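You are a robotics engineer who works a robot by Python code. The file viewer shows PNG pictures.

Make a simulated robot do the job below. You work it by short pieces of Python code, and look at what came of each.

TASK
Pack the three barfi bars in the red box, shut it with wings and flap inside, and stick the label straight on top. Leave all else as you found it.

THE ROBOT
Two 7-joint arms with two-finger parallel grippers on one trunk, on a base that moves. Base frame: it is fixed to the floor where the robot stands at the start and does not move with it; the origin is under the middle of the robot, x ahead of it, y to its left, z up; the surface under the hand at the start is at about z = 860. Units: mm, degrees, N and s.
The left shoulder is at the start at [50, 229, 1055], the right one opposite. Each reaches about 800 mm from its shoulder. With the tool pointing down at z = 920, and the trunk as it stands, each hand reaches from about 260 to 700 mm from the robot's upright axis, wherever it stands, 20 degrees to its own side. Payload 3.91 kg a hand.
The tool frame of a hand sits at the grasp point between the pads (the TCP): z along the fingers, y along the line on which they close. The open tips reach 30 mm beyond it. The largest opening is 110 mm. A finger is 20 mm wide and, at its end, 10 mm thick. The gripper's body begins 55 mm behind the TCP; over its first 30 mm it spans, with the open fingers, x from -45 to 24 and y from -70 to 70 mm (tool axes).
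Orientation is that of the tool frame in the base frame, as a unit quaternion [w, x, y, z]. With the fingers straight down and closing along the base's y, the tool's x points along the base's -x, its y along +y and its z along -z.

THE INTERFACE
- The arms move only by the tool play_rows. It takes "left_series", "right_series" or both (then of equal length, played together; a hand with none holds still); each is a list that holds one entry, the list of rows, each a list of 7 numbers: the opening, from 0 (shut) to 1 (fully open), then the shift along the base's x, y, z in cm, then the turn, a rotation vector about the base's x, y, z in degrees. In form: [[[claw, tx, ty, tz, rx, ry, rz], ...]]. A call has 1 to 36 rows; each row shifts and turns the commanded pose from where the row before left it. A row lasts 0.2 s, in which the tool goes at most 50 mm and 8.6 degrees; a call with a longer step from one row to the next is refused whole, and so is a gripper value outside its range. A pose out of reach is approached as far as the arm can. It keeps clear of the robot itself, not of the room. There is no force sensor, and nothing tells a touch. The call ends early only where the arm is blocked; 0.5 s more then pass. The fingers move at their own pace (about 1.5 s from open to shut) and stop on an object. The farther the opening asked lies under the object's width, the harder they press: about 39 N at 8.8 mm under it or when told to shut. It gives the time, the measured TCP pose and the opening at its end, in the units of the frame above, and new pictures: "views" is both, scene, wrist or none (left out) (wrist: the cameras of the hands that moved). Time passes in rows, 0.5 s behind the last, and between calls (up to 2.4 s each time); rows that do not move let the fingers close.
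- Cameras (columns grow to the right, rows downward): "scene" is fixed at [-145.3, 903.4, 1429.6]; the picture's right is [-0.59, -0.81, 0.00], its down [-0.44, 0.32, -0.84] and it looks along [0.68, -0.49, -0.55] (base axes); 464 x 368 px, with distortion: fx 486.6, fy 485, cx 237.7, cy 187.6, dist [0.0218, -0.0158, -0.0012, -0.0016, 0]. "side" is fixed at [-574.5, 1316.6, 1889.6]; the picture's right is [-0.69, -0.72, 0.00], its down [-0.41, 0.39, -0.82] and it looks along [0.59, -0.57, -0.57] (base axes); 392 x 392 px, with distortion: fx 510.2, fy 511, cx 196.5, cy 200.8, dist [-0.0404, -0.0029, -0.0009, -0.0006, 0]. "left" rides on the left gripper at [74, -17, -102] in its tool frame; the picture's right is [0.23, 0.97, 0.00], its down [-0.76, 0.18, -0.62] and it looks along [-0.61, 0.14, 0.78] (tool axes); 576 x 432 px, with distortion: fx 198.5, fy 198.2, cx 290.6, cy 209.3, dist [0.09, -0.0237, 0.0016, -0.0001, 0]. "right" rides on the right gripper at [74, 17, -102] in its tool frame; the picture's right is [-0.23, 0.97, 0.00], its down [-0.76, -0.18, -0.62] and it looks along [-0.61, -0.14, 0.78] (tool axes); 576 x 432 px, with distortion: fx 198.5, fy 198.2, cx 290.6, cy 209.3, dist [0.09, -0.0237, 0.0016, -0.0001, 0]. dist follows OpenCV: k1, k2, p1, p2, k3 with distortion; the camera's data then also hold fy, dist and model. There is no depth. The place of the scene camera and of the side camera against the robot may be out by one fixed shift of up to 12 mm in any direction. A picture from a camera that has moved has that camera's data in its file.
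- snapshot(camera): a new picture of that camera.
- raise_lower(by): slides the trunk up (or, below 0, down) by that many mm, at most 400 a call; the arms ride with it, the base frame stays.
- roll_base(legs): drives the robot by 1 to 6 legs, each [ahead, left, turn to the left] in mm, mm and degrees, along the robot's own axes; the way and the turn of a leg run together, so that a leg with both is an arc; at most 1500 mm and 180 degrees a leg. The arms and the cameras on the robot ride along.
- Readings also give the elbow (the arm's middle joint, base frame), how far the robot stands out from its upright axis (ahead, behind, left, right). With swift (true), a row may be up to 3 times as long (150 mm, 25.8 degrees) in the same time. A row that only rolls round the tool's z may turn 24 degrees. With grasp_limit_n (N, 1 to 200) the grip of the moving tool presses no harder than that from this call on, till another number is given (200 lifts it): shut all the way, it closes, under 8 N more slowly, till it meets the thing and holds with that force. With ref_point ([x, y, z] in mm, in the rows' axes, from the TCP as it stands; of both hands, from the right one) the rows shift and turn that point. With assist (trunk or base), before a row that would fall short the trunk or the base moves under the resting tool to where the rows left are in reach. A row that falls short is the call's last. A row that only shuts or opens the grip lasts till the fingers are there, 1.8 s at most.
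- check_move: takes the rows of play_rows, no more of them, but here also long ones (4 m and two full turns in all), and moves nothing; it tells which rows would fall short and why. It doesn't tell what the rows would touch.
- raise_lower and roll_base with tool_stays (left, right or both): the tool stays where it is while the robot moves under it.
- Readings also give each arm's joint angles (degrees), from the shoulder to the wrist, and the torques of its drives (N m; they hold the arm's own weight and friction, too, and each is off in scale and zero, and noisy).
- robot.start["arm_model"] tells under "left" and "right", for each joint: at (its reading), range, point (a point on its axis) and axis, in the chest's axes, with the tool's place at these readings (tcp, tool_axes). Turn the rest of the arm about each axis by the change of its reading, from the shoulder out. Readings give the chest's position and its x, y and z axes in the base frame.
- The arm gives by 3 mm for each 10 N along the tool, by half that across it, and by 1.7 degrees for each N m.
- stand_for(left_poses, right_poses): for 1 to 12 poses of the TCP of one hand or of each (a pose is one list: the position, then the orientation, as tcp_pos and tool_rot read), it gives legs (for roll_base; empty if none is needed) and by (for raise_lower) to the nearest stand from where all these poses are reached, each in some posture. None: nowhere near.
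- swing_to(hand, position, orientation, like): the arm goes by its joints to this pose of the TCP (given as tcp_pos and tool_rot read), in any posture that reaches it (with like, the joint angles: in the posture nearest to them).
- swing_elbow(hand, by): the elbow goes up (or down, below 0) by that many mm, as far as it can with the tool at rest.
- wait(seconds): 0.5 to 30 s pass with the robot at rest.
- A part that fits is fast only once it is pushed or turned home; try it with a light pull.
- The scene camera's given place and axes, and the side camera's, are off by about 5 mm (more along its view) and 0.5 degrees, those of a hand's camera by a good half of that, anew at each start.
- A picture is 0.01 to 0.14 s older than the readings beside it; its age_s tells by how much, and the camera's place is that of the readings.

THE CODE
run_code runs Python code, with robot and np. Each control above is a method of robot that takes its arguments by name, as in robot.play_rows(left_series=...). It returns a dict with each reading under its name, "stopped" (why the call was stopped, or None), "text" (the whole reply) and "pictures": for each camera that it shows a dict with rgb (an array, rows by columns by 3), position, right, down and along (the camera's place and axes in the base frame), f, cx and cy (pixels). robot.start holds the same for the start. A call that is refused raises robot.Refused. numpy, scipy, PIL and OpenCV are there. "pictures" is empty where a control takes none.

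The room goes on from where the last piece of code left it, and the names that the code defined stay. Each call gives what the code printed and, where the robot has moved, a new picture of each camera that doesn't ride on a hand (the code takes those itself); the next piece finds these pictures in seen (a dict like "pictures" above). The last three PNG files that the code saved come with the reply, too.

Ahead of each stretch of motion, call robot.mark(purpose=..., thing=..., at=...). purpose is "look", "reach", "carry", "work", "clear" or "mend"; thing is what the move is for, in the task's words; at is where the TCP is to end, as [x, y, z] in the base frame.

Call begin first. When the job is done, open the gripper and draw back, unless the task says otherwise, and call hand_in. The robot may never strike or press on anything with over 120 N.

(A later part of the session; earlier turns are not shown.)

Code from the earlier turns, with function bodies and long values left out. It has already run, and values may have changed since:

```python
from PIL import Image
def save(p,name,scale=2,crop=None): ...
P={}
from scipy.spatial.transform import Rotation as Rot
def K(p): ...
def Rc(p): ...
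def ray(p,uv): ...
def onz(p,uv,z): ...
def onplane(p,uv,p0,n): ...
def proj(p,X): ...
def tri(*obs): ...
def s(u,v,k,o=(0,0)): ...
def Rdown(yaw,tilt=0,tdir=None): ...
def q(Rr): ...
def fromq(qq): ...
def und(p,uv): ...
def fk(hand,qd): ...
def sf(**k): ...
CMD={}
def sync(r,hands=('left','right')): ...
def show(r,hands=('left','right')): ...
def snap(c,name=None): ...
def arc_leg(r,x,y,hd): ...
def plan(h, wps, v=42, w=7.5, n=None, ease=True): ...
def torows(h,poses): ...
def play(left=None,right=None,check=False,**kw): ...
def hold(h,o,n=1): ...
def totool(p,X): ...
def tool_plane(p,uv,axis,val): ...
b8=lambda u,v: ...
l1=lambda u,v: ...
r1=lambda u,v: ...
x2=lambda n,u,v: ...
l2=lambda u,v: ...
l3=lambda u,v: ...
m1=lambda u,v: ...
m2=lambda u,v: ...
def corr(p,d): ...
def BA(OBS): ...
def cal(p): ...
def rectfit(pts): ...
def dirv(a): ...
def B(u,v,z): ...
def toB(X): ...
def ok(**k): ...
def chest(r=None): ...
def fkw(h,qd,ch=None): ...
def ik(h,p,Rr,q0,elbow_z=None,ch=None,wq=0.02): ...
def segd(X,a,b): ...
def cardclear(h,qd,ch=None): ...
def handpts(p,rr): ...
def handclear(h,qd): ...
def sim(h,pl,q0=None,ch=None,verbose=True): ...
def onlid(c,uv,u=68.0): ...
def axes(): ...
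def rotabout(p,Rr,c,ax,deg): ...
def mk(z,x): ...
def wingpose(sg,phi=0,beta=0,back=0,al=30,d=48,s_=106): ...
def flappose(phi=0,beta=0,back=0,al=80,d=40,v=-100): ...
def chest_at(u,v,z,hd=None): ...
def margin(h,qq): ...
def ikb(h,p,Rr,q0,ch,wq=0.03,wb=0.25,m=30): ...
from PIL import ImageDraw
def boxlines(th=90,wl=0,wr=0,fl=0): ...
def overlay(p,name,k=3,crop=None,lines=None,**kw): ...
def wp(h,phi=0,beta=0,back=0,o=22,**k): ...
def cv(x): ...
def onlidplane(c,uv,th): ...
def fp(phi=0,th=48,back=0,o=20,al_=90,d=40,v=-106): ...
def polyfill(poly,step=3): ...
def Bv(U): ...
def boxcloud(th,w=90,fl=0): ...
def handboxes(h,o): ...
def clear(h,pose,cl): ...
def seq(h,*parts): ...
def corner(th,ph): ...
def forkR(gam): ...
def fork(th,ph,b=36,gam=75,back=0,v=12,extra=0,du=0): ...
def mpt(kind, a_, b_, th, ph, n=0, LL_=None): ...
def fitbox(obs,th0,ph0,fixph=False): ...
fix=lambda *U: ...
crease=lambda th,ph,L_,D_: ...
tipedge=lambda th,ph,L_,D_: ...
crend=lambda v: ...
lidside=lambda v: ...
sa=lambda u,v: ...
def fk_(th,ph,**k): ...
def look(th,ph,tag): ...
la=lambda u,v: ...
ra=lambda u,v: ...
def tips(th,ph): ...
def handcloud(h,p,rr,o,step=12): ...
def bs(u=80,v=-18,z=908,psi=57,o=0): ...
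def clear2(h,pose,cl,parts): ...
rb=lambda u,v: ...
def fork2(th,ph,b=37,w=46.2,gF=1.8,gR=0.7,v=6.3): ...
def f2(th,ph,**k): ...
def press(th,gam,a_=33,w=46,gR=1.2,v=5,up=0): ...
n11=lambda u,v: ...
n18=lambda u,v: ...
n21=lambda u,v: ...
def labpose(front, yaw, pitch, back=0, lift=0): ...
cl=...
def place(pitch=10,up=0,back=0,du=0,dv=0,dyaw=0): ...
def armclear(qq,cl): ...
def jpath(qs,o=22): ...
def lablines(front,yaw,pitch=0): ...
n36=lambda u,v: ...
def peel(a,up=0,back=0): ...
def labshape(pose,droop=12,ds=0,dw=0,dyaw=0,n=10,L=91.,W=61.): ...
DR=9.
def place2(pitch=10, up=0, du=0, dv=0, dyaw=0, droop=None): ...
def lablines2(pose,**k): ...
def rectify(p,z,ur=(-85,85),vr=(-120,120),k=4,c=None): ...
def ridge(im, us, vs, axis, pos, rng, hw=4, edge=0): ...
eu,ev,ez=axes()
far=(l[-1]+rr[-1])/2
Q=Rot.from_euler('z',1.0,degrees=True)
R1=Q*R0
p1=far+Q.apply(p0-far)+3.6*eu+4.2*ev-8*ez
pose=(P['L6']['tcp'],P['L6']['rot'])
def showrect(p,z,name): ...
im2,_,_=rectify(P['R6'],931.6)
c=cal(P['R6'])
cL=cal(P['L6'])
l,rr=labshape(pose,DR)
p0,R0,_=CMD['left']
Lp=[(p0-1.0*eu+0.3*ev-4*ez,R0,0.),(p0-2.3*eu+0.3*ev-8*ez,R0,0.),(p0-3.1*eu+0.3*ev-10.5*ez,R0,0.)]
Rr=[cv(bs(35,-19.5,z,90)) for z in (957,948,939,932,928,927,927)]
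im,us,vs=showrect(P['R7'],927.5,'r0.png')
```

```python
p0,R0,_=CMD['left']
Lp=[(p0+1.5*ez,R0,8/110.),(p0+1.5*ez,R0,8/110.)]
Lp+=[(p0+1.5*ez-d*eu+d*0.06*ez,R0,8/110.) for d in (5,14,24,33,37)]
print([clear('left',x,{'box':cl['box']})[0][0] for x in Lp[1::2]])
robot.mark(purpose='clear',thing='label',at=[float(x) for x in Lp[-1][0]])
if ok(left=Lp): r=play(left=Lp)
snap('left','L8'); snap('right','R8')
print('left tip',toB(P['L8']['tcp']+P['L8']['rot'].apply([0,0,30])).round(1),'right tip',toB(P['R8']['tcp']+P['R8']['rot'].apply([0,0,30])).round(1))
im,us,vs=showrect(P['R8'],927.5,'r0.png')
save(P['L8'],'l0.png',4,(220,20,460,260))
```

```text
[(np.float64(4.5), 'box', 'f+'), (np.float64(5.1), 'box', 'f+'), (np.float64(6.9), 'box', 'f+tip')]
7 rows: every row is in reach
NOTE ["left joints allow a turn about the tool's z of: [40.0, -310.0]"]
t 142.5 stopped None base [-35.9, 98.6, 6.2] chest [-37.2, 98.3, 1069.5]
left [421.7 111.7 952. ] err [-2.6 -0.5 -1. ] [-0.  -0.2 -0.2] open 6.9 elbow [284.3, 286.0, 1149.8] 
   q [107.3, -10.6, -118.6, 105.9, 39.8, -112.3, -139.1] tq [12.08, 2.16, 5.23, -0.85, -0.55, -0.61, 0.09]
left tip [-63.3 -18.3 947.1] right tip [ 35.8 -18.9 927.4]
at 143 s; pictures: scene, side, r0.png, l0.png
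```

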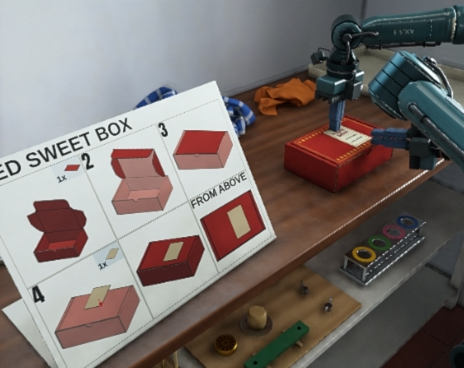

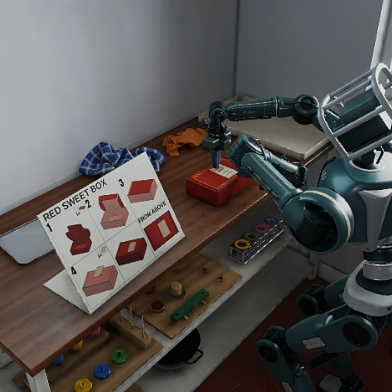

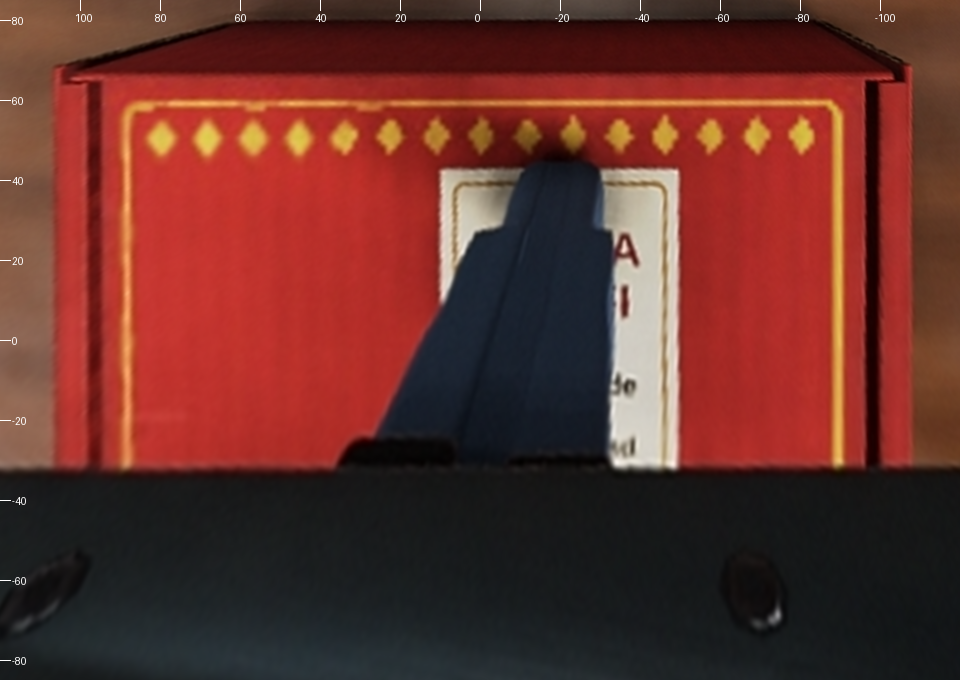

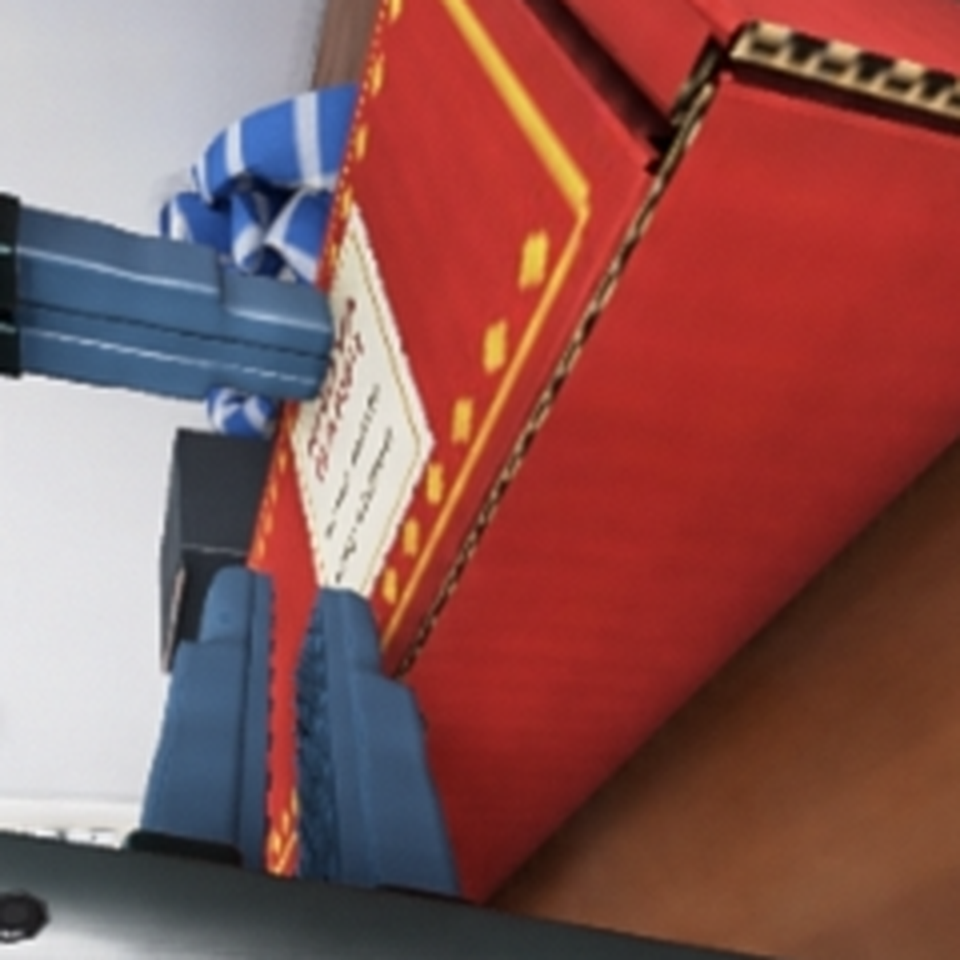

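```python
p0,R0,_=CMD['left']
def lt(u,v,z): return (B(u,v,z)-R0.apply([0,0,30]),R0,8)
Lp=plan('left',[lt(-52,25,951),lt(-40,57,947)],v=25)
Lp+=[cv(lt(-39,60,943)),cv(lt(-39,60,940.3)),cv(lt(-39,60,940.3))]
e=bs(-39,-19.5,926,90)
cl['rhand']=handcloud('right',e[0],e[1],0)
print(len(Lp),clear2('left',Lp[-1],cl,list(handboxes('left',0))),clear('left',Lp[-1],{'b':cl['box']}))
robot.mark(purpose='reach',thing='red box',at=[float(x) for x in Lp[-1][0]])
if ok(left=Lp): r=play(left=Lp)
snap('left','L9')
print('left tip',toB(P['L9']['tcp']+P['L9']['rot'].apply([0,0,30])).round(1))
save(P['L9'],'l0.png',3,(180,20,500,300))
```

```text
8 {'box': np.float64(-1.1), 'card': np.float64(231.4), 'holder': np.float64(260.8), 'rhand': np.float64(15.3)} ([(np.float64(-1.1), 'b', 'f+'), (np.float64(-0.1), 'b', 'f+tip'), (np.float64(17.3), 'b', 'f-tip')], 885)
8 rows: every row is in reach
NOTE ["left joints allow a turn about the tool's z of: [50.0, -320.0]"]
t 144.3 stopped None base [-35.9, 98.6, 6.2] chest [-37.1, 97.3, 1071.1]
left [435.4 192.3 945. ] err [-1.3  0.1 -0.3] [-0.  -0.2 -0.2] open 6.9 elbow [279.9, 342.6, 1176.1] 
   q [112.3, -0.5, -127.6, 116.0, 37.2, -106.3, -132.9] tq [11.75, 0.95, 4.36, -0.86, -0.59, -0.73, 0.11]
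left tip [-40.2  60.1 940.1]
at 144 s; pictures: scene, side, l0.png
```

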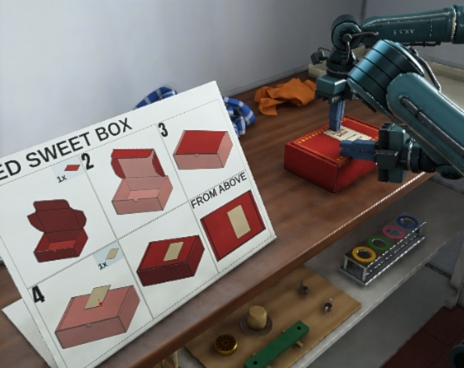

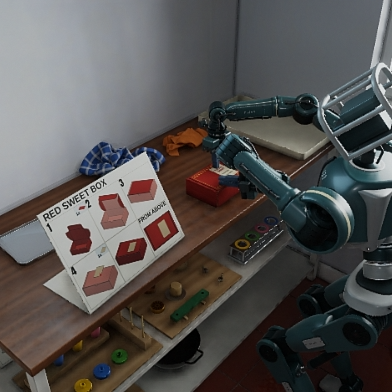

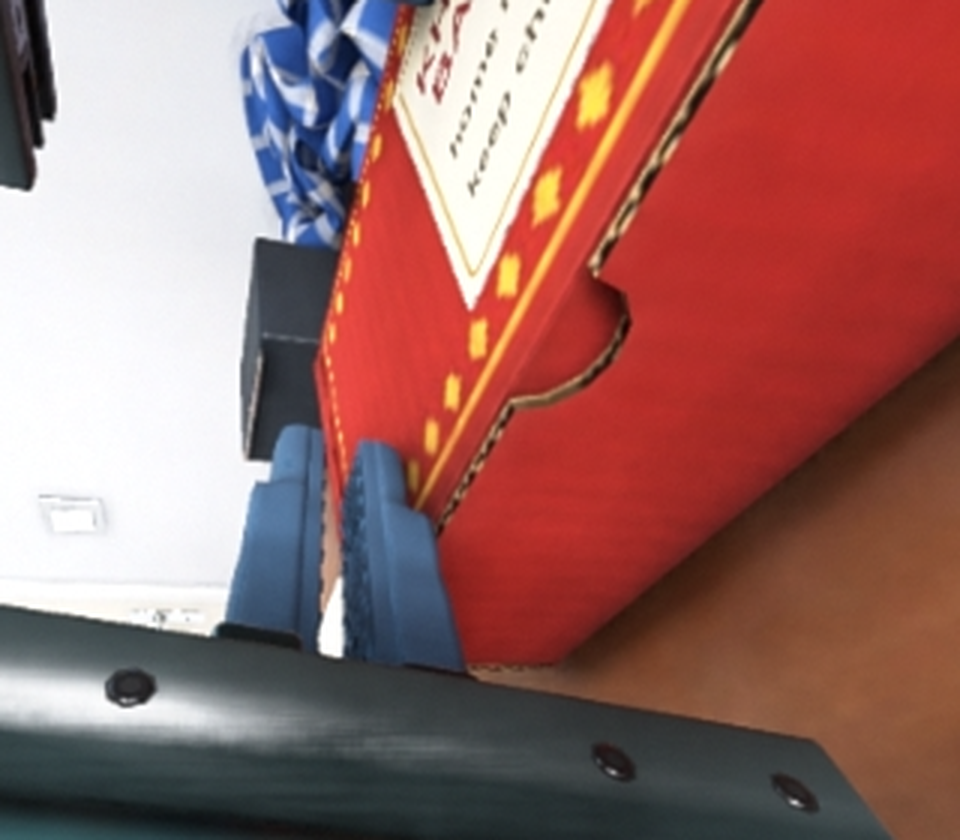

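```python
Lp=[cv(lt(-39,60,939.3)),cv(lt(-39,60,938.6)),cv(lt(-39,60,938.6))]
Rr=[cv(bs(u,-19.5,z,90)) for u,z in ((35,926.6),(35,926.3),(35,926.3),(31,926.3),(24,926.3),(17,926.3),(10,926.3))]
robot.mark(purpose='work',thing='label',at=[float(x) for x in bs(-38,-19.5,926.3,90)[0]])
if ok(left=Lp,right=Rr): r=play(left=Lp,right=Rr)
snap('left','L10'); snap('right','R10')
print('left tip',toB(P['L10']['tcp']+P['L10']['rot'].apply([0,0,30])).round(1),'right tip',toB(P['R10']['tcp']+P['R10']['rot'].apply([0,0,30])).round(1))
im,us,vs=showrect(P['R10'],927.5,'r0.png')
save(P['L10'],'l0.png',3,(180,0,500,280))
```

```text
7 rows: every row is in reach
NOTE ["left joints allow a turn about the tool's z of: [50.0, -320.0]", "right joints allow a turn about the tool's z of: [140.0, -220.0]"]
t 145.9 stopped None base [-35.9, 98.6, 6.2] chest [-37.1, 97.2, 1071.1]
left [434.8 192.3 942. ] err [-1.9  0.1 -1.6] [-0.  -0.2 -0.2] open 6.8 elbow [280.8, 340.9, 1176.0] 
   q [112.0, -0.6, -127.8, 115.9, 37.1, -106.3, -132.7] tq [11.08, 1.4, 4.2, -0.53, -0.34, -0.3, 0.01]
right [523.8 130.2 954.7] err [ 1.9 -0.4 -1.6] [ 0.2 -0.2  0.2] open 0.0 elbow [321.7, -91.5, 1187.4] 
   q [113.8, 2.9, -121.1, 58.4, -53.9, 79.6, 44.7] tq [15.33, 0.48, 3.93, -4.15, 0.21, 0.06, 0.14]
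left tip [-40.8  60.2 937.1] right tip [ 11.9 -20.  924.7]
at 146 s; pictures: scene, side, r0.png, l0.png
```

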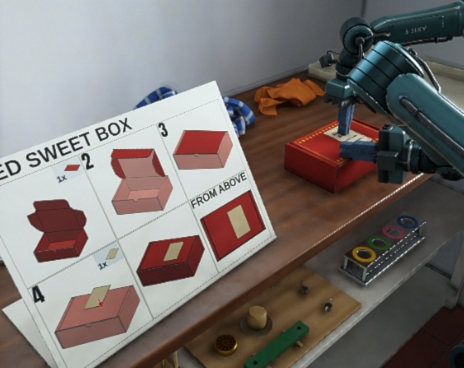

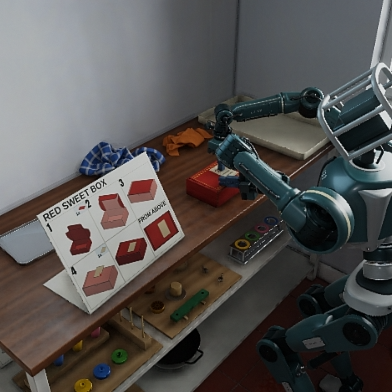

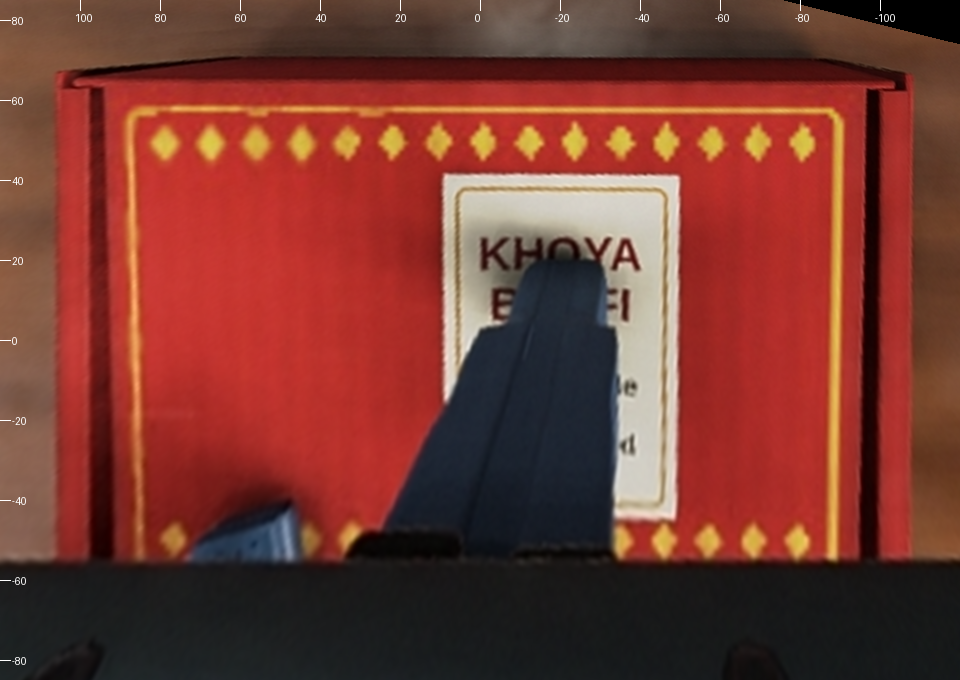

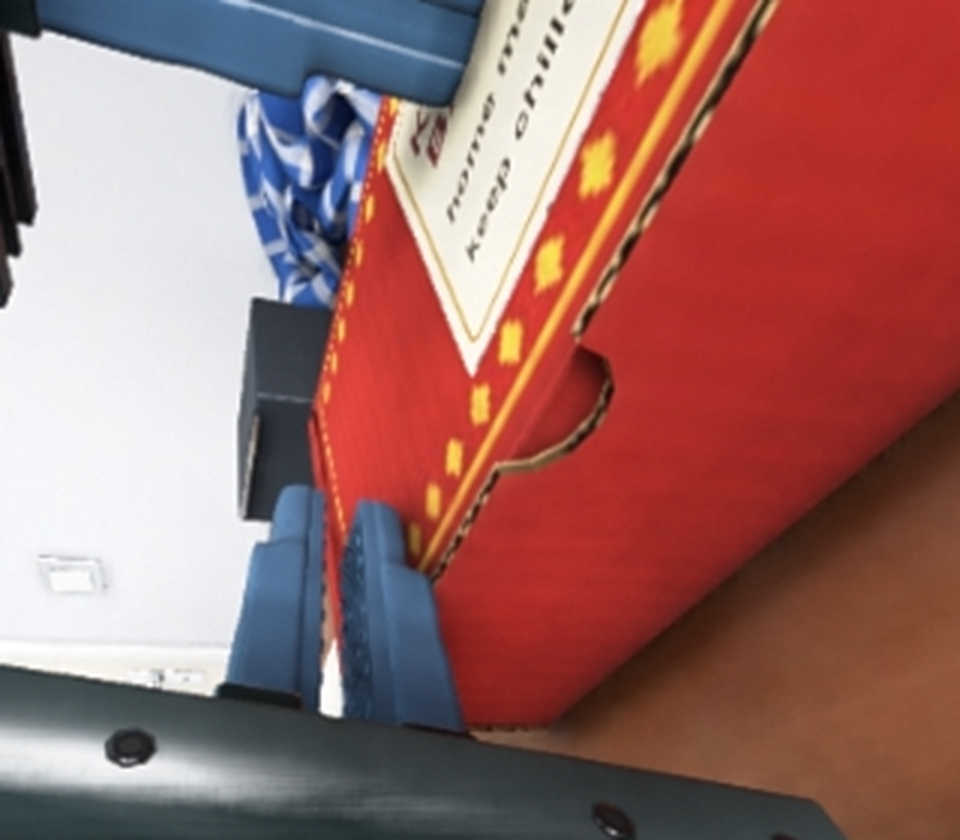

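```python
def lidtilt(p,z=927.5,us_=(50,20,-10,-40)):
    im,us,vs=rectify(p,z);c=cal(p);zc=c['position'][2]
    for u in us_:
        a=ridge(im,us,vs,'v',87.5,(u-8,u+8),4.5)[0];b=ridge(im,us,vs,'v',-89.3,(u-8,u+8),4.5)[0]
        print(u,a,b,round(a-b,2),'z',round(zc-(zc-z)*178.4/(a-b),1))
for k in ('R5','R6','R7','R10'):
    print(k);lidtilt(P[k],us_=(45,20,-10,-22) if k=='R7' else (45,20,-10,-42))
```

```text
R5
45 87.56 -90.5 178.06 z 927.1
20 87.45 -90.55 178.0 z 927.1
-10 87.35 -90.53 177.88 z 927.0
-42 87.24 -90.54 177.78 z 926.9
R6
45 88.36 -89.52 177.88 z 927.0
20 88.3 -89.52 177.82 z 927.0
-10 88.2 -89.54 177.74 z 926.9
-42 88.15 -89.52 177.67 z 926.8
R7
45 88.46 -89.43 177.89 z 927.1
20 88.43 -89.46 177.89 z 927.1
-10 88.37 -89.51 177.88 z 927.1
-22 88.39 -89.48 177.87 z 927.1
R10
45 87.43 -89.52 176.95 z 926.4
20 86.79 -89.18 175.97 z 925.7
-10 86.04 -88.68 174.72 z 924.8
-42 85.28 -88.22 173.5 z 923.9
at 146 s; pictures: none, as the robot has not moved
```

```python
ks=list(P.keys());print(ks)
for k in ks[-48:]:
    p=P[k]
    if 'tcp' in p: print(k,p['cam'],toB(p['tcp']+p['rot'].apply([0,0,30])).round(1),p['rot'].apply([0,0,1]).round(2),p['open'])
```

```text
['scene', 'side', 'left', 'right', 'L1', 'R1', 'L2', 'L3', 'L', 'R', 'sc', 'sd', 'L4', 'L5', 'R2', 'L6', 'L7', 'R3', 'L8', 'L9', 'L10', 'L11', 'L12', 'L13', 'L14', 'L15', 'L16', 'L17', 'R4', 'R5', 'L18', 'R6', 'L19', 'R7', 'L20', 'R8', 'S2', 'L21', 'R9', 'S3', 'R10', 'L22', 'R11', 'R12', 'L23', 'S4', 'R30', 'L30', 'S30', 'R31', 'L31', 'S31', 'R32', 'L32', 'S32', 'R33', 'L33', 'S33', 'R34', 'L34', 'S34', 'S35', 'L35', 'R35', 'L36', 'R36', 'L0', 'R0', 'S0']
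L11 left [  88.   245.8 1176.1] [ 0.1  0.1 -1. ] 56.0
L12 left [212.9 655.9 985.5] [-0.   0.2 -1. ] 56.0
L13 left [224.6 666.  866.9] [-0.   0.2 -1. ] 56.0
L14 left [  -4.4   55.7 1000.3] [ 0.2  0.  -1. ] 45.8
L15 left [ -5.7  55.9 937.8] [ 0.2  0.  -1. ] 45.8
L16 left [  2.1  60.9 868.3] [ 0.2  0.  -1. ] 45.8
L17 left [ -52.    46.1 1039.3] [ 0.2  0.  -1. ] 39.7
R4 right [ 82.  -18.7 964.8] [-0.1  0.5 -0.8] 0.0
R5 right [ 39.9 -22.8 982.2] [ 0.  0. -1.] 0.0
L18 left [ -56.3  167.1 1074. ] [ 0.  -0.4 -0.9] 26.2
R6 right [ 36.2 -19.3 960. ] [ 0.  0. -1.] 0.0
L19 left [  56.   134.3 1001.1] [ 0.1 -0.4 -0.9] 22.1
R7 right [ 35.6 -18.5 927.4] [ 0.  0. -1.] 0.0
L20 left [  20.7   94.8 1000.8] [ 0.4  0.1 -0.9] 2.6
R8 right [ 35.8 -18.9 927.4] [-0.  0. -1.] 0.0
L21 left [-22.8  97.1 959.8] [ 0.9  0.1 -0.4] 3.1
R9 right [-23.7 -95.2 960.4] [ 0.9  0.1 -0.4] 2.8
R10 right [ 11.9 -20.  924.7] [ 0.  0. -1.] 0.0
L22 left [-23.3  97.2 959.8] [ 0.9  0.1 -0.4] 2.7
R11 right [ -58.7  -77.1 1052.5] [-0.1  1.   0. ] 2.4
R12 right [-66.1 -75.4 986.4] [-0.1  1.   0. ] 2.7
L23 left [ -60.7   15.5 1039.4] [ 0.3  0.  -1. ] 51.6
R30 right [ -66.7 -117.7  988.3] [-0.1  1.  -0. ] 9.2
L30 left [-46.1   6.2 992.8] [ 0.3  0.  -1. ] 47.6
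R31 right [ 79.1 -17.2 908.3] [-0.1  0.6 -0.8] 0.0
L31 left [-45.7   6.3 992.6] [ 0.2  0.  -1. ] 46.4
R32 right [ 78.8 -17.5 908.3] [-0.1  0.6 -0.8] 0.0
L32 left [-40.7   3.7 965.5] [ 0.5  0.1 -0.9] 46.5
R33 right [ 78.8 -17.5 908.4] [-0.1  0.6 -0.8] 0.0
L33 left [-42.4   4.9 949.2] [ 0.6  0.1 -0.8] 46.0
R34 right [ 77.6 -18.4 908.5] [-0.1  0.5 -0.8] 0.0
L34 left [-53.    4.3 921.8] [ 0.1  0.  -1. ] 45.7
L35 left [-61.5  31.  978.4] [ 0.1  0.  -1. ] 29.6
R35 right [ 82.2 -19.2 964.6] [-0.1  0.5 -0.8] 0.0
L36 left [141.5 238.6 949.8] [ 0.9  0.3 -0.1] 22.2
R36 right [ 82.  -18.7 964.8] [-0.1  0.5 -0.8] 0.0
L0 left [141.5 238.6 949.8] [ 0.9  0.3 -0.1] 22.2
R0 right [ 82.  -18.7 964.8] [-0.1  0.5 -0.8] 0.0
at 146 s; pictures: none, as the robot has not moved
```

```python
def zs(u): return 927.3-5.2*(68-u)/121
def wipe(u,v=-19.5,d=1.3,tilt=2.5,up=0):
    R=Rot.from_rotvec(-ev*np.radians(tilt))*bs(0,0,0,90)[1]
    return (B(u,v,zs(u)-d+up)-R.apply([0,0,30]),R,0.)
w=wipe(0);print('tool z',toB(B(0,0,0)+w[1].apply([0,0,100])),'front corner',toB(w[0]+w[1].apply([-10,0,30])),'rear',toB(w[0]+w[1].apply([10,0,30])))
Lp=[cv(lt(-39,60,937)),cv(lt(-39,60,935.6)),cv(lt(-39,60,935.6))]
Rr=[wipe(10,tilt=1.2,up=1.2),wipe(10),wipe(10),wipe(7),wipe(1),wipe(-5)]
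e=wipe(-39);cl['rhand']=handcloud('right',e[0],e[1],0);print(clear2('left',Lp[-1],cl,list(handboxes('left',0))))
robot.mark(purpose='work',thing='label',at=[float(x) for x in e[0]])
if ok(left=Lp,right=Rr): r=play(left=Lp,right=Rr)
snap('left','L11n'); snap('right','R11n')
print('left tip',toB(P['L11n']['tcp']+P['L11n']['rot'].apply([0,0,30])).round(1),'right tip',toB(P['R11n']['tcp']+P['R11n']['rot'].apply([0,0,30])).round(1))
im,us,vs=showrect(P['R11n'],925,'r0.png')
lidtilt(P['R11n'],us_=(45,20,-10,-42))
save(P['L11n'],'l0.png',2)
```

```text
tool z [  4.4   0.  -99.9] front corner [-10.  -19.5 922.6] rear [ 10.  -19.5 923.5]
{'box': np.float64(-1.6), 'card': np.float64(231.0), 'holder': np.float64(260.4), 'rhand': np.float64(11.3)}
6 rows: every row is in reach
NOTE ["left joints allow a turn about the tool's z of: [50.0, -320.0]", "right joints allow a turn about the tool's z of: [130.0, -220.0]"]
t 147.6 stopped None base [-35.9, 98.6, 6.2] chest [-37.4, 97.4, 1071.1]
left [433.8 192.3 941.1] err [-2.9  0.1  0.5] [ 0.1 -0.4 -0.1] open 6.3 elbow [282.8, 341.6, 1173.7] 
   q [111.7, -0.8, -128.0, 115.6, 37.0, -106.5, -132.5] tq [9.64, 0.63, 3.92, -0.09, -0.05, 0.63, 0.09]
right [508.1 127.  954.7] err [ 2.4 -1.7  1.9] [ 0.2 -0.5  0. ] open 0.0 elbow [319.6, -109.2, 1198.2] 
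   q [116.6, 5.8, -121.6, 67.4, -55.9, 74.8, 49.6] tq [12.76, -0.02, 3.63, -2.01, 0.82, 0.69, 0.16]
left tip [-41.8  60.4 936.3] right tip [ -2.6 -21.4 924.7]
45 86.7 -90.09 176.79 z 926.3
20 85.98 -89.66 175.64 z 925.4
-10 85.15 -89.15 174.3 z 924.4
-42 84.28 -88.57 172.85 z 923.3
at 148 s; pictures: scene, side, r0.png, l0.png
```

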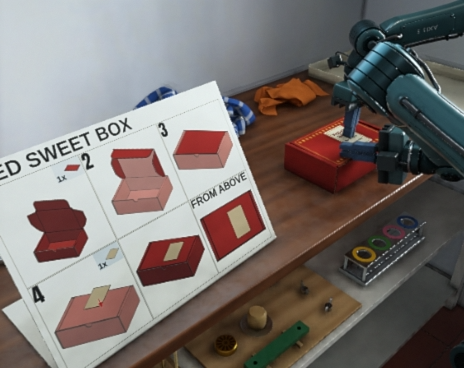

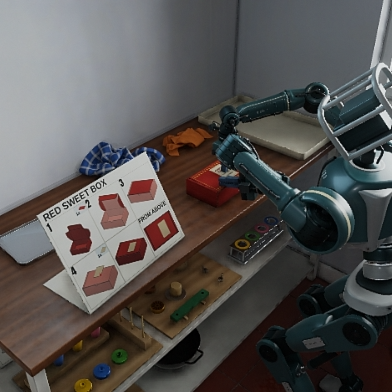

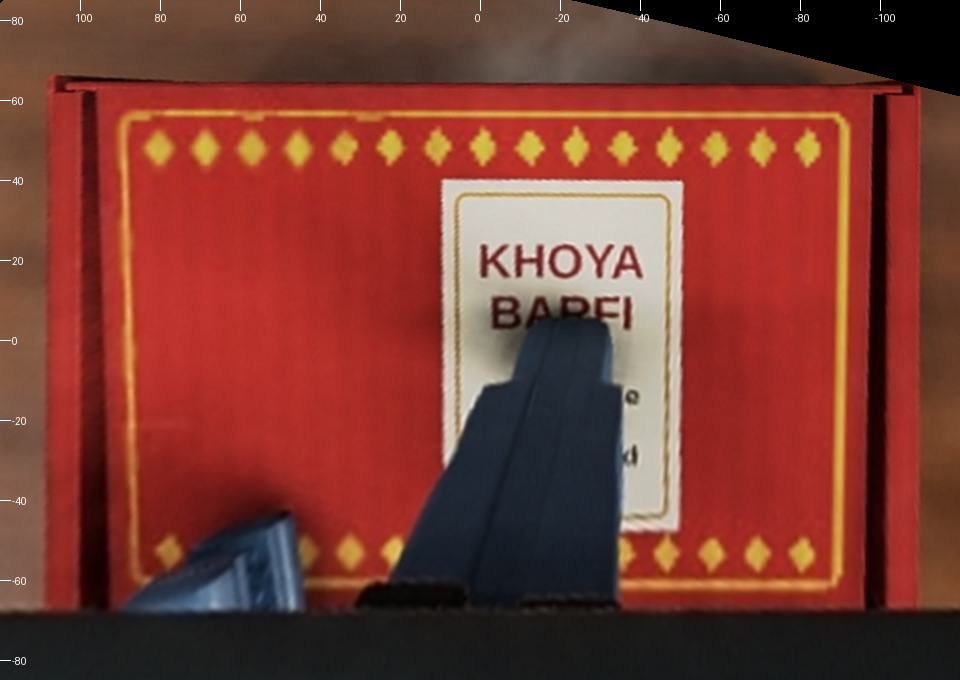

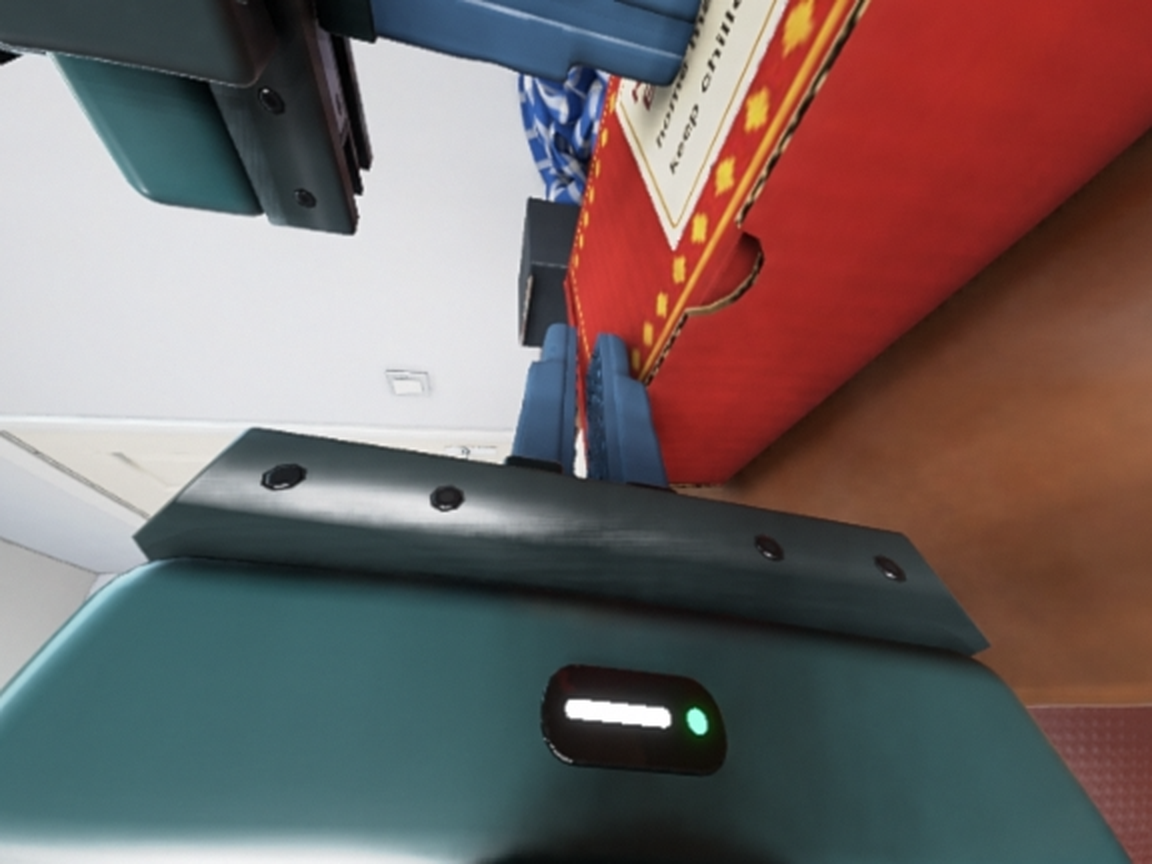

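```python
Lp=[cv(lt(-38.5,60,935.0))]*2
Rr=[wipe(u,d=.6) for u in (-10,-19,-28,-36,-41,-42,-42)]
robot.mark(purpose='work',thing='label',at=[float(x) for x in Rr[-1][0]])
if ok(left=Lp,right=Rr): r=play(left=Lp,right=Rr)
snap('left','L12n'); snap('right','R12n')
print('left tip',toB(P['L12n']['tcp']+P['L12n']['rot'].apply([0,0,30])).round(1),'right tip',toB(P['R12n']['tcp']+P['R12n']['rot'].apply([0,0,30])).round(1))
im,us,vs=showrect(P['R12n'],924.5,'r0.png')
save(P['L12n'],'l0.png',2)
```

```text
7 rows: every row is in reach
NOTE ["left joints allow a turn about the tool's z of: [50.0, -320.0]", "right joints allow a turn about the tool's z of: [130.0, -230.0]"]
t 149.0 stopped None base [-35.9, 98.6, 6.2] chest [-37.4, 97.4, 1070.7]
left [433.8 192.2 941.1] err [-3.4 -0.1  1.1] [ 0.1 -0.4 -0.1] open 6.3 elbow [280.3, 340.6, 1172.6] 
   q [111.8, -0.8, -127.9, 115.6, 37.0, -106.5, -132.6] tq [9.46, 0.37, 4.0, -0.08, -0.11, 0.5, 0.09]
right [470.1 123.7 952.2] err [ 1.1 -0.6  0.3] [ 0.2 -0.5  0.1] open 0.0 elbow [306.4, -124.7, 1219.7] 
   q [120.9, 8.6, -122.8, 79.1, -55.3, 70.9, 55.6] tq [11.8, 0.33, 3.86, -2.37, 0.72, 0.52, 0.13]
left tip [-41.8  60.3 936.3] right tip [-40.7 -20.2 922.2]
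at 149 s; pictures: scene, side, r0.png, l0.png
```

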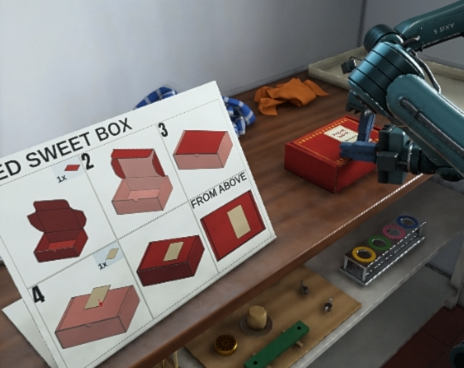

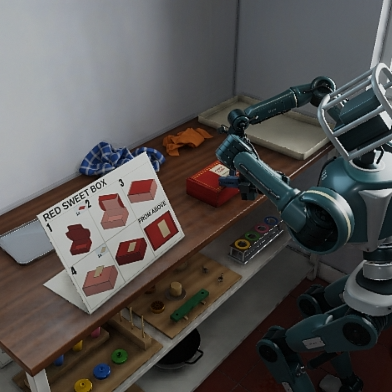

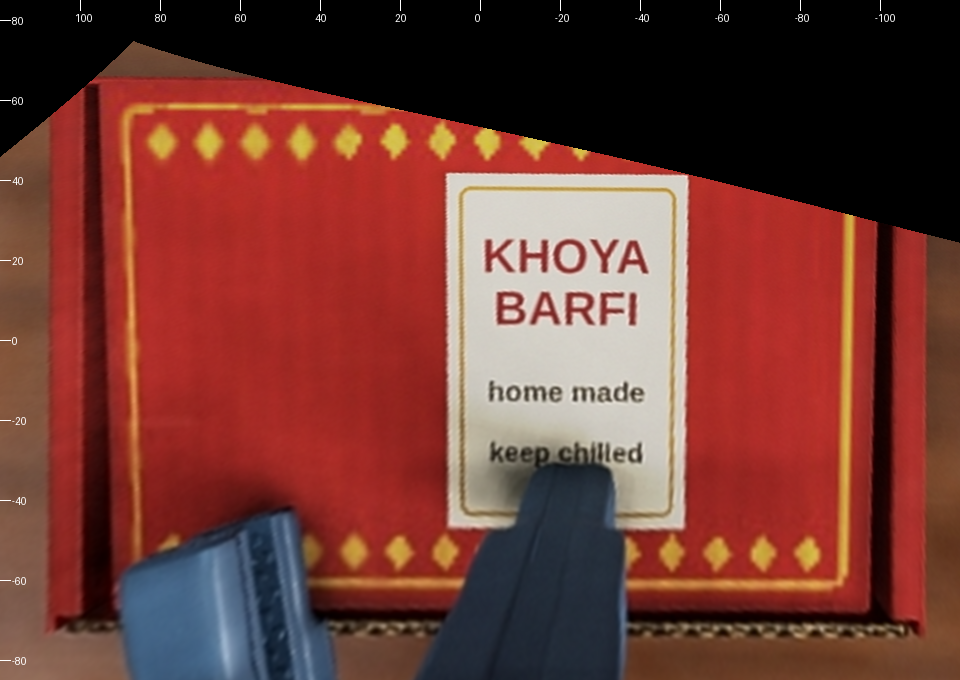

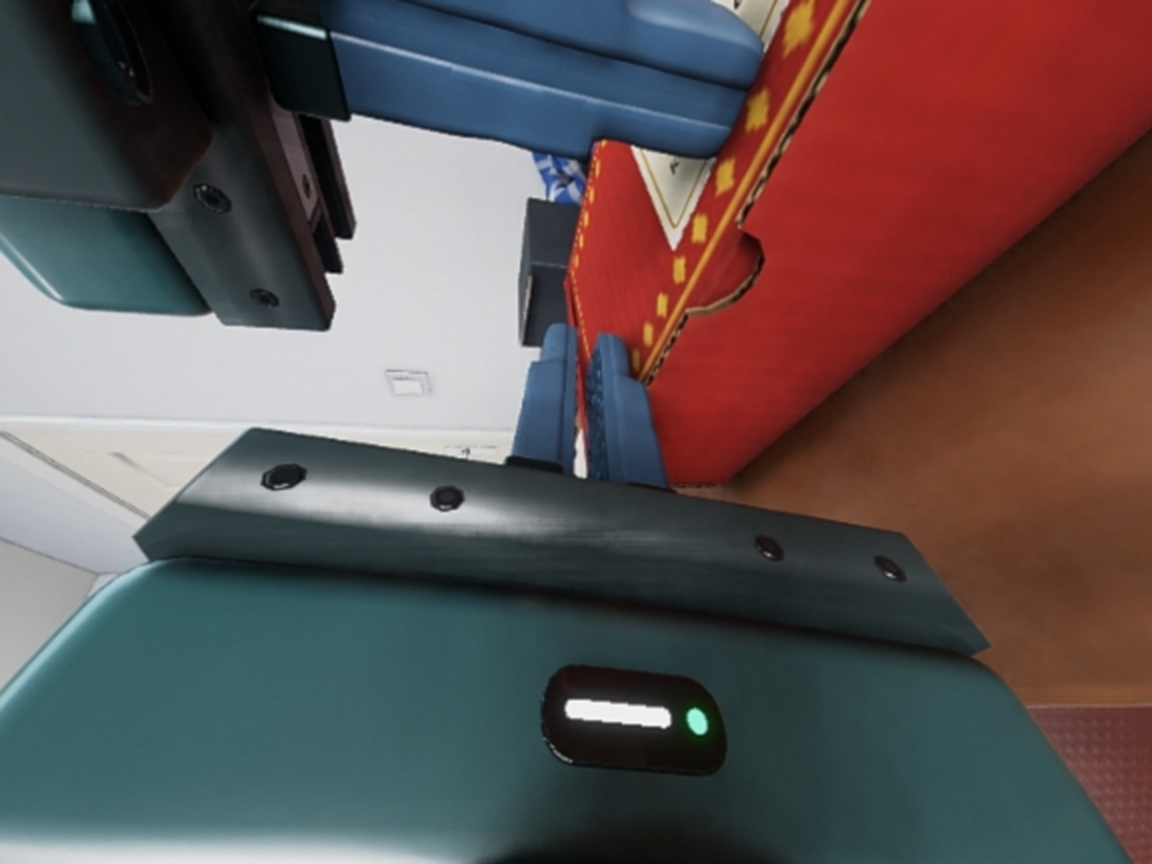

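```python
def wo(u,o,**k):
    w=wipe(u,v=-20.5,**k);return (w[0],w[1],o/110.)
Rr=[wo(-42,30,d=.6)]+[wo(u,30,d=.7) for u in (-38,-28,-16,-4,8,20,30,36,38,38)]
robot.mark(purpose='work',thing='label',at=[float(x) for x in Rr[-1][0]])
if ok(right=Rr): r=play(right=Rr)
snap('left','L13n'); snap('right','R13n')
print('left tip',toB(P['L13n']['tcp']+P['L13n']['rot'].apply([0,0,30])).round(1),'right tip',toB(P['R13n']['tcp']+P['R13n']['rot'].apply([0,0,30])).round(1))
im,us,vs=showrect(P['R13n'],925.5,'r0.png')
save(P['L13n'],'l0.png',2)
```

```text
11 rows: every row is in reach
NOTE ["right joints allow a turn about the tool's z of: [140.0, -210.0]"]
t 151.3 stopped None base [-35.9, 98.6, 6.2] chest [-37.9, 96.7, 1070.8]
right [548.5 131.8 955.6] err [-0.1 -0.9  0.3] [0.2 0.1 0.1] open 29.9 elbow [327.3, -81.8, 1174.4] 
   q [111.5, 0.2, -121.7, 50.3, -54.6, 80.1, 40.6] tq [14.82, 0.34, 2.55, -4.7, -0.5, -0.67, 0.12]
left tip [-40.   58.8 936.7] right tip [ 37.8 -21.3 925.6]
at 151 s; pictures: scene, side, r0.png, l0.png
```

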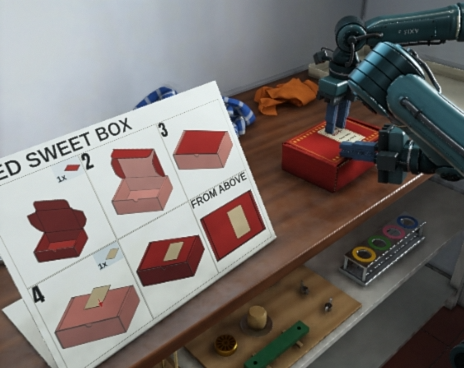

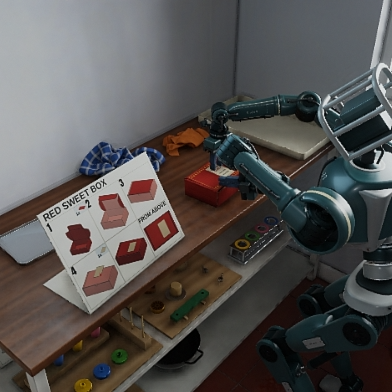

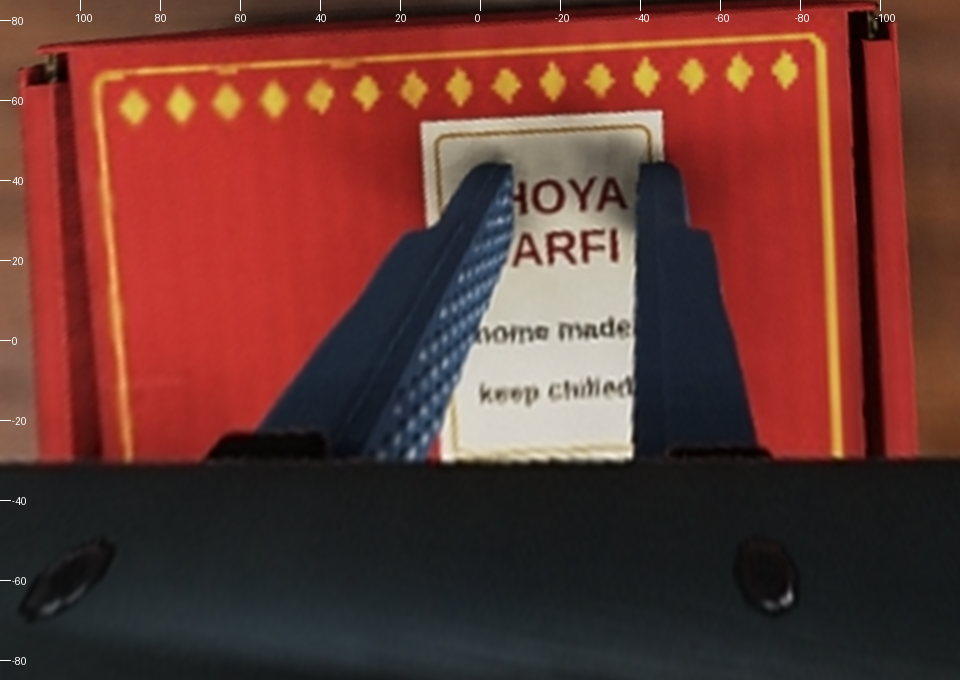

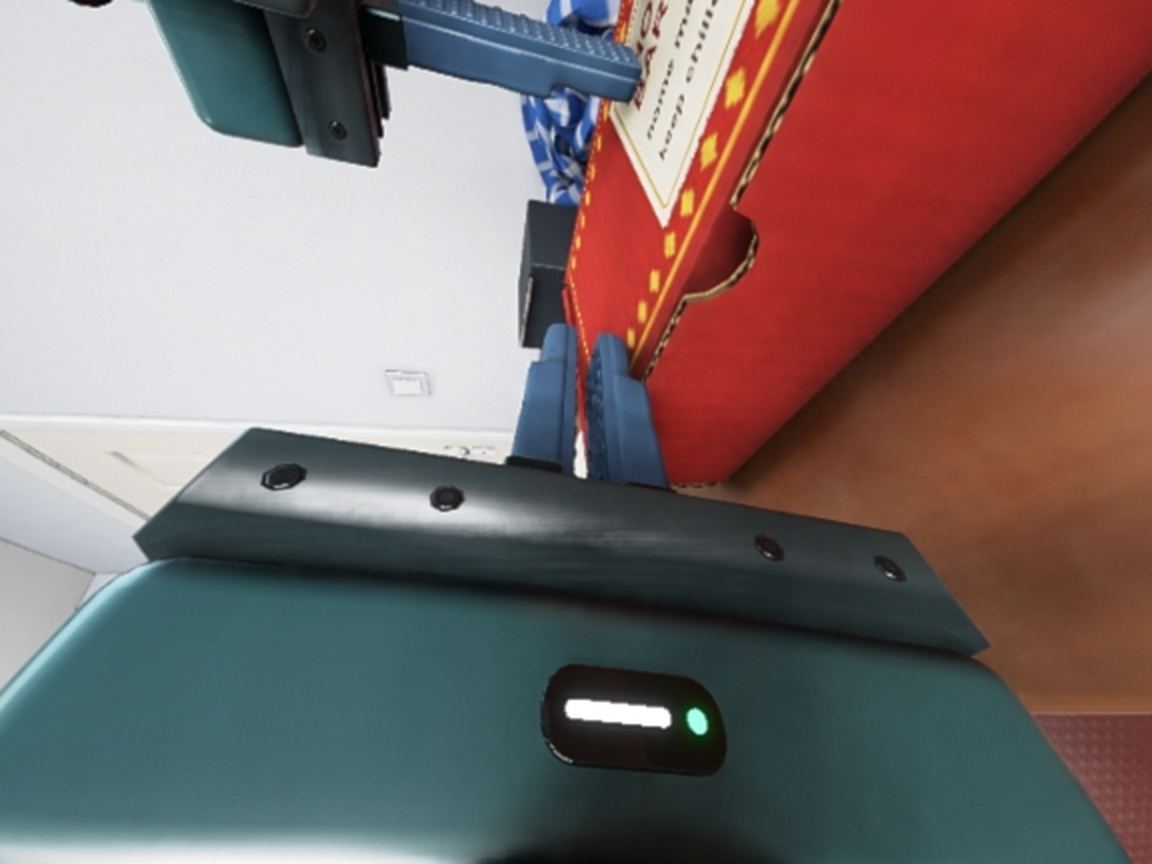

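```python
snap('scene','S13n')
save(P['R13n'],'r1.png',2.4,(50,20,530,320))
save(P['S13n'],'s0.png',7,(265,90,405,205))
save(P['R7'],'r2.png',2.4,(50,20,530,320))
```

```text
at 151 s; pictures: r1.png, s0.png, r2.png
```

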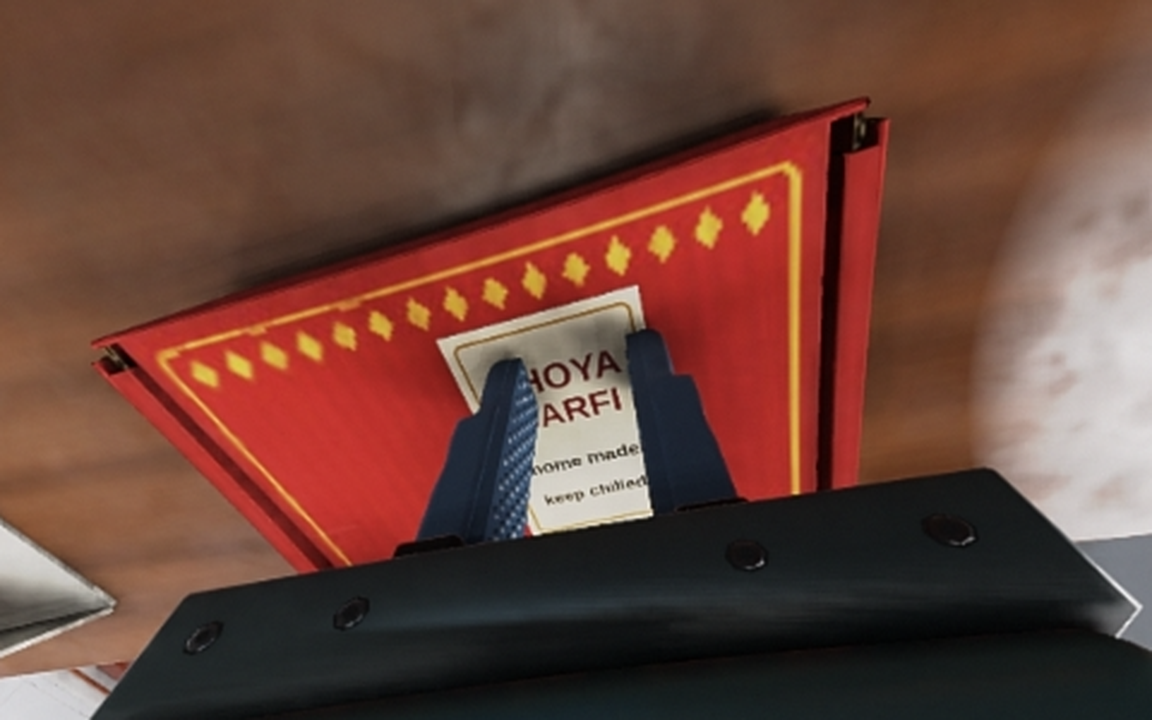

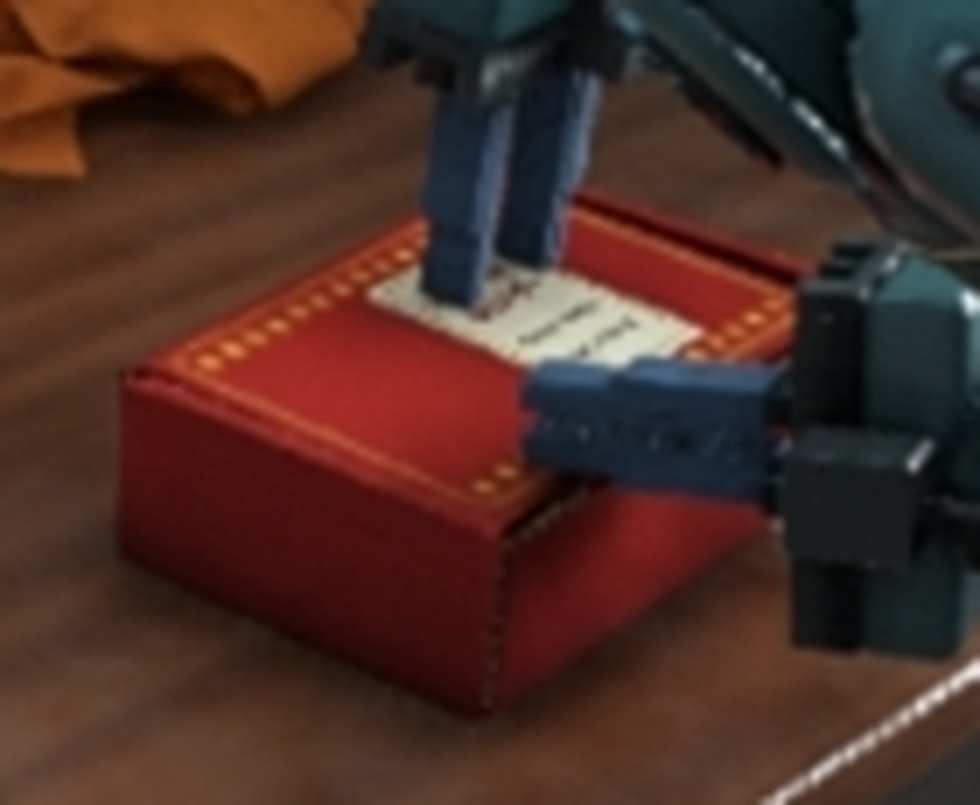

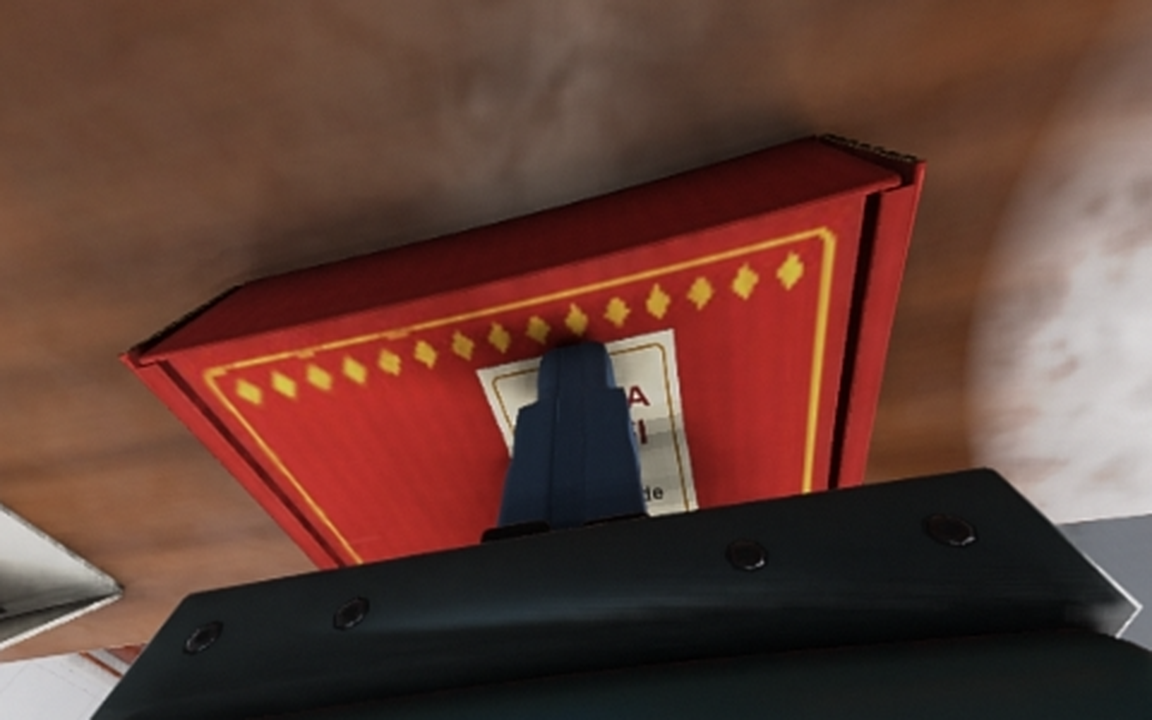

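```python
Lp=[cv(lt(-39,60,940)),cv(lt(-42,60,949)),cv(lt(-52,58,960)),cv(lt(-62,56,968)),cv(lt(-66,55,971))]
Rr=[wo(u,30,d=d_) for u,d_ in ((38,.5),(36.5,.2),(33,0),(29.5,0),(27,0),(27,0))]
robot.mark(purpose='mend',thing='red box',at=[float(x) for x in Rr[-1][0]])
if ok(left=Lp,right=Rr): r=play(left=Lp,right=Rr)
snap('left','L14n'); snap('right','R14n')
print('left tip',toB(P['L14n']['tcp']+P['L14n']['rot'].apply([0,0,30])).round(1),'right tip',toB(P['R14n']['tcp']+P['R14n']['rot'].apply([0,0,30])).round(1))
im,us,vs=showrect(P['R14n'],926.5,'r0.png')
save(P['R14n'],'r1.png',2.4,(50,20,530,320))
save(P['L14n'],'l0.png',2)
```

```text
6 rows: every row is in reach
NOTE ["left joints allow a turn about the tool's z of: [50.0, -310.0]", "right joints allow a turn about the tool's z of: [140.0, -220.0]"]
t 152.8 stopped None base [-35.9, 98.6, 6.2] chest [-37.1, 96.8, 1069.6]
left [409.7 183.4 973.8] err [-0.8 -0.7 -2.2] [-0.1 -0.3 -0.2] open 6.9 elbow [268.0, 334.5, 1208.3] 
   q [118.6, -2.2, -124.5, 120.8, 44.6, -108.0, -130.9] tq [11.77, 2.48, 4.41, -0.66, -0.46, -0.75, 0.07]
right [538.9 130.9 954.4] err [ 1.3 -0.6 -1.1] [ 0.2 -0.2  0.1] open 29.9 elbow [322.8, -88.1, 1182.4] 
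   q [113.1, 1.8, -121.7, 55.1, -54.9, 78.5, 43.2] tq [14.68, 0.16, 3.28, -4.25, 0.1, 0.14, 0.07]
left tip [-66.8  54.3 968.9] right tip [ 28.3 -21.1 924.4]
at 153 s; pictures: scene, side, r0.png, r1.png, l0.png
```

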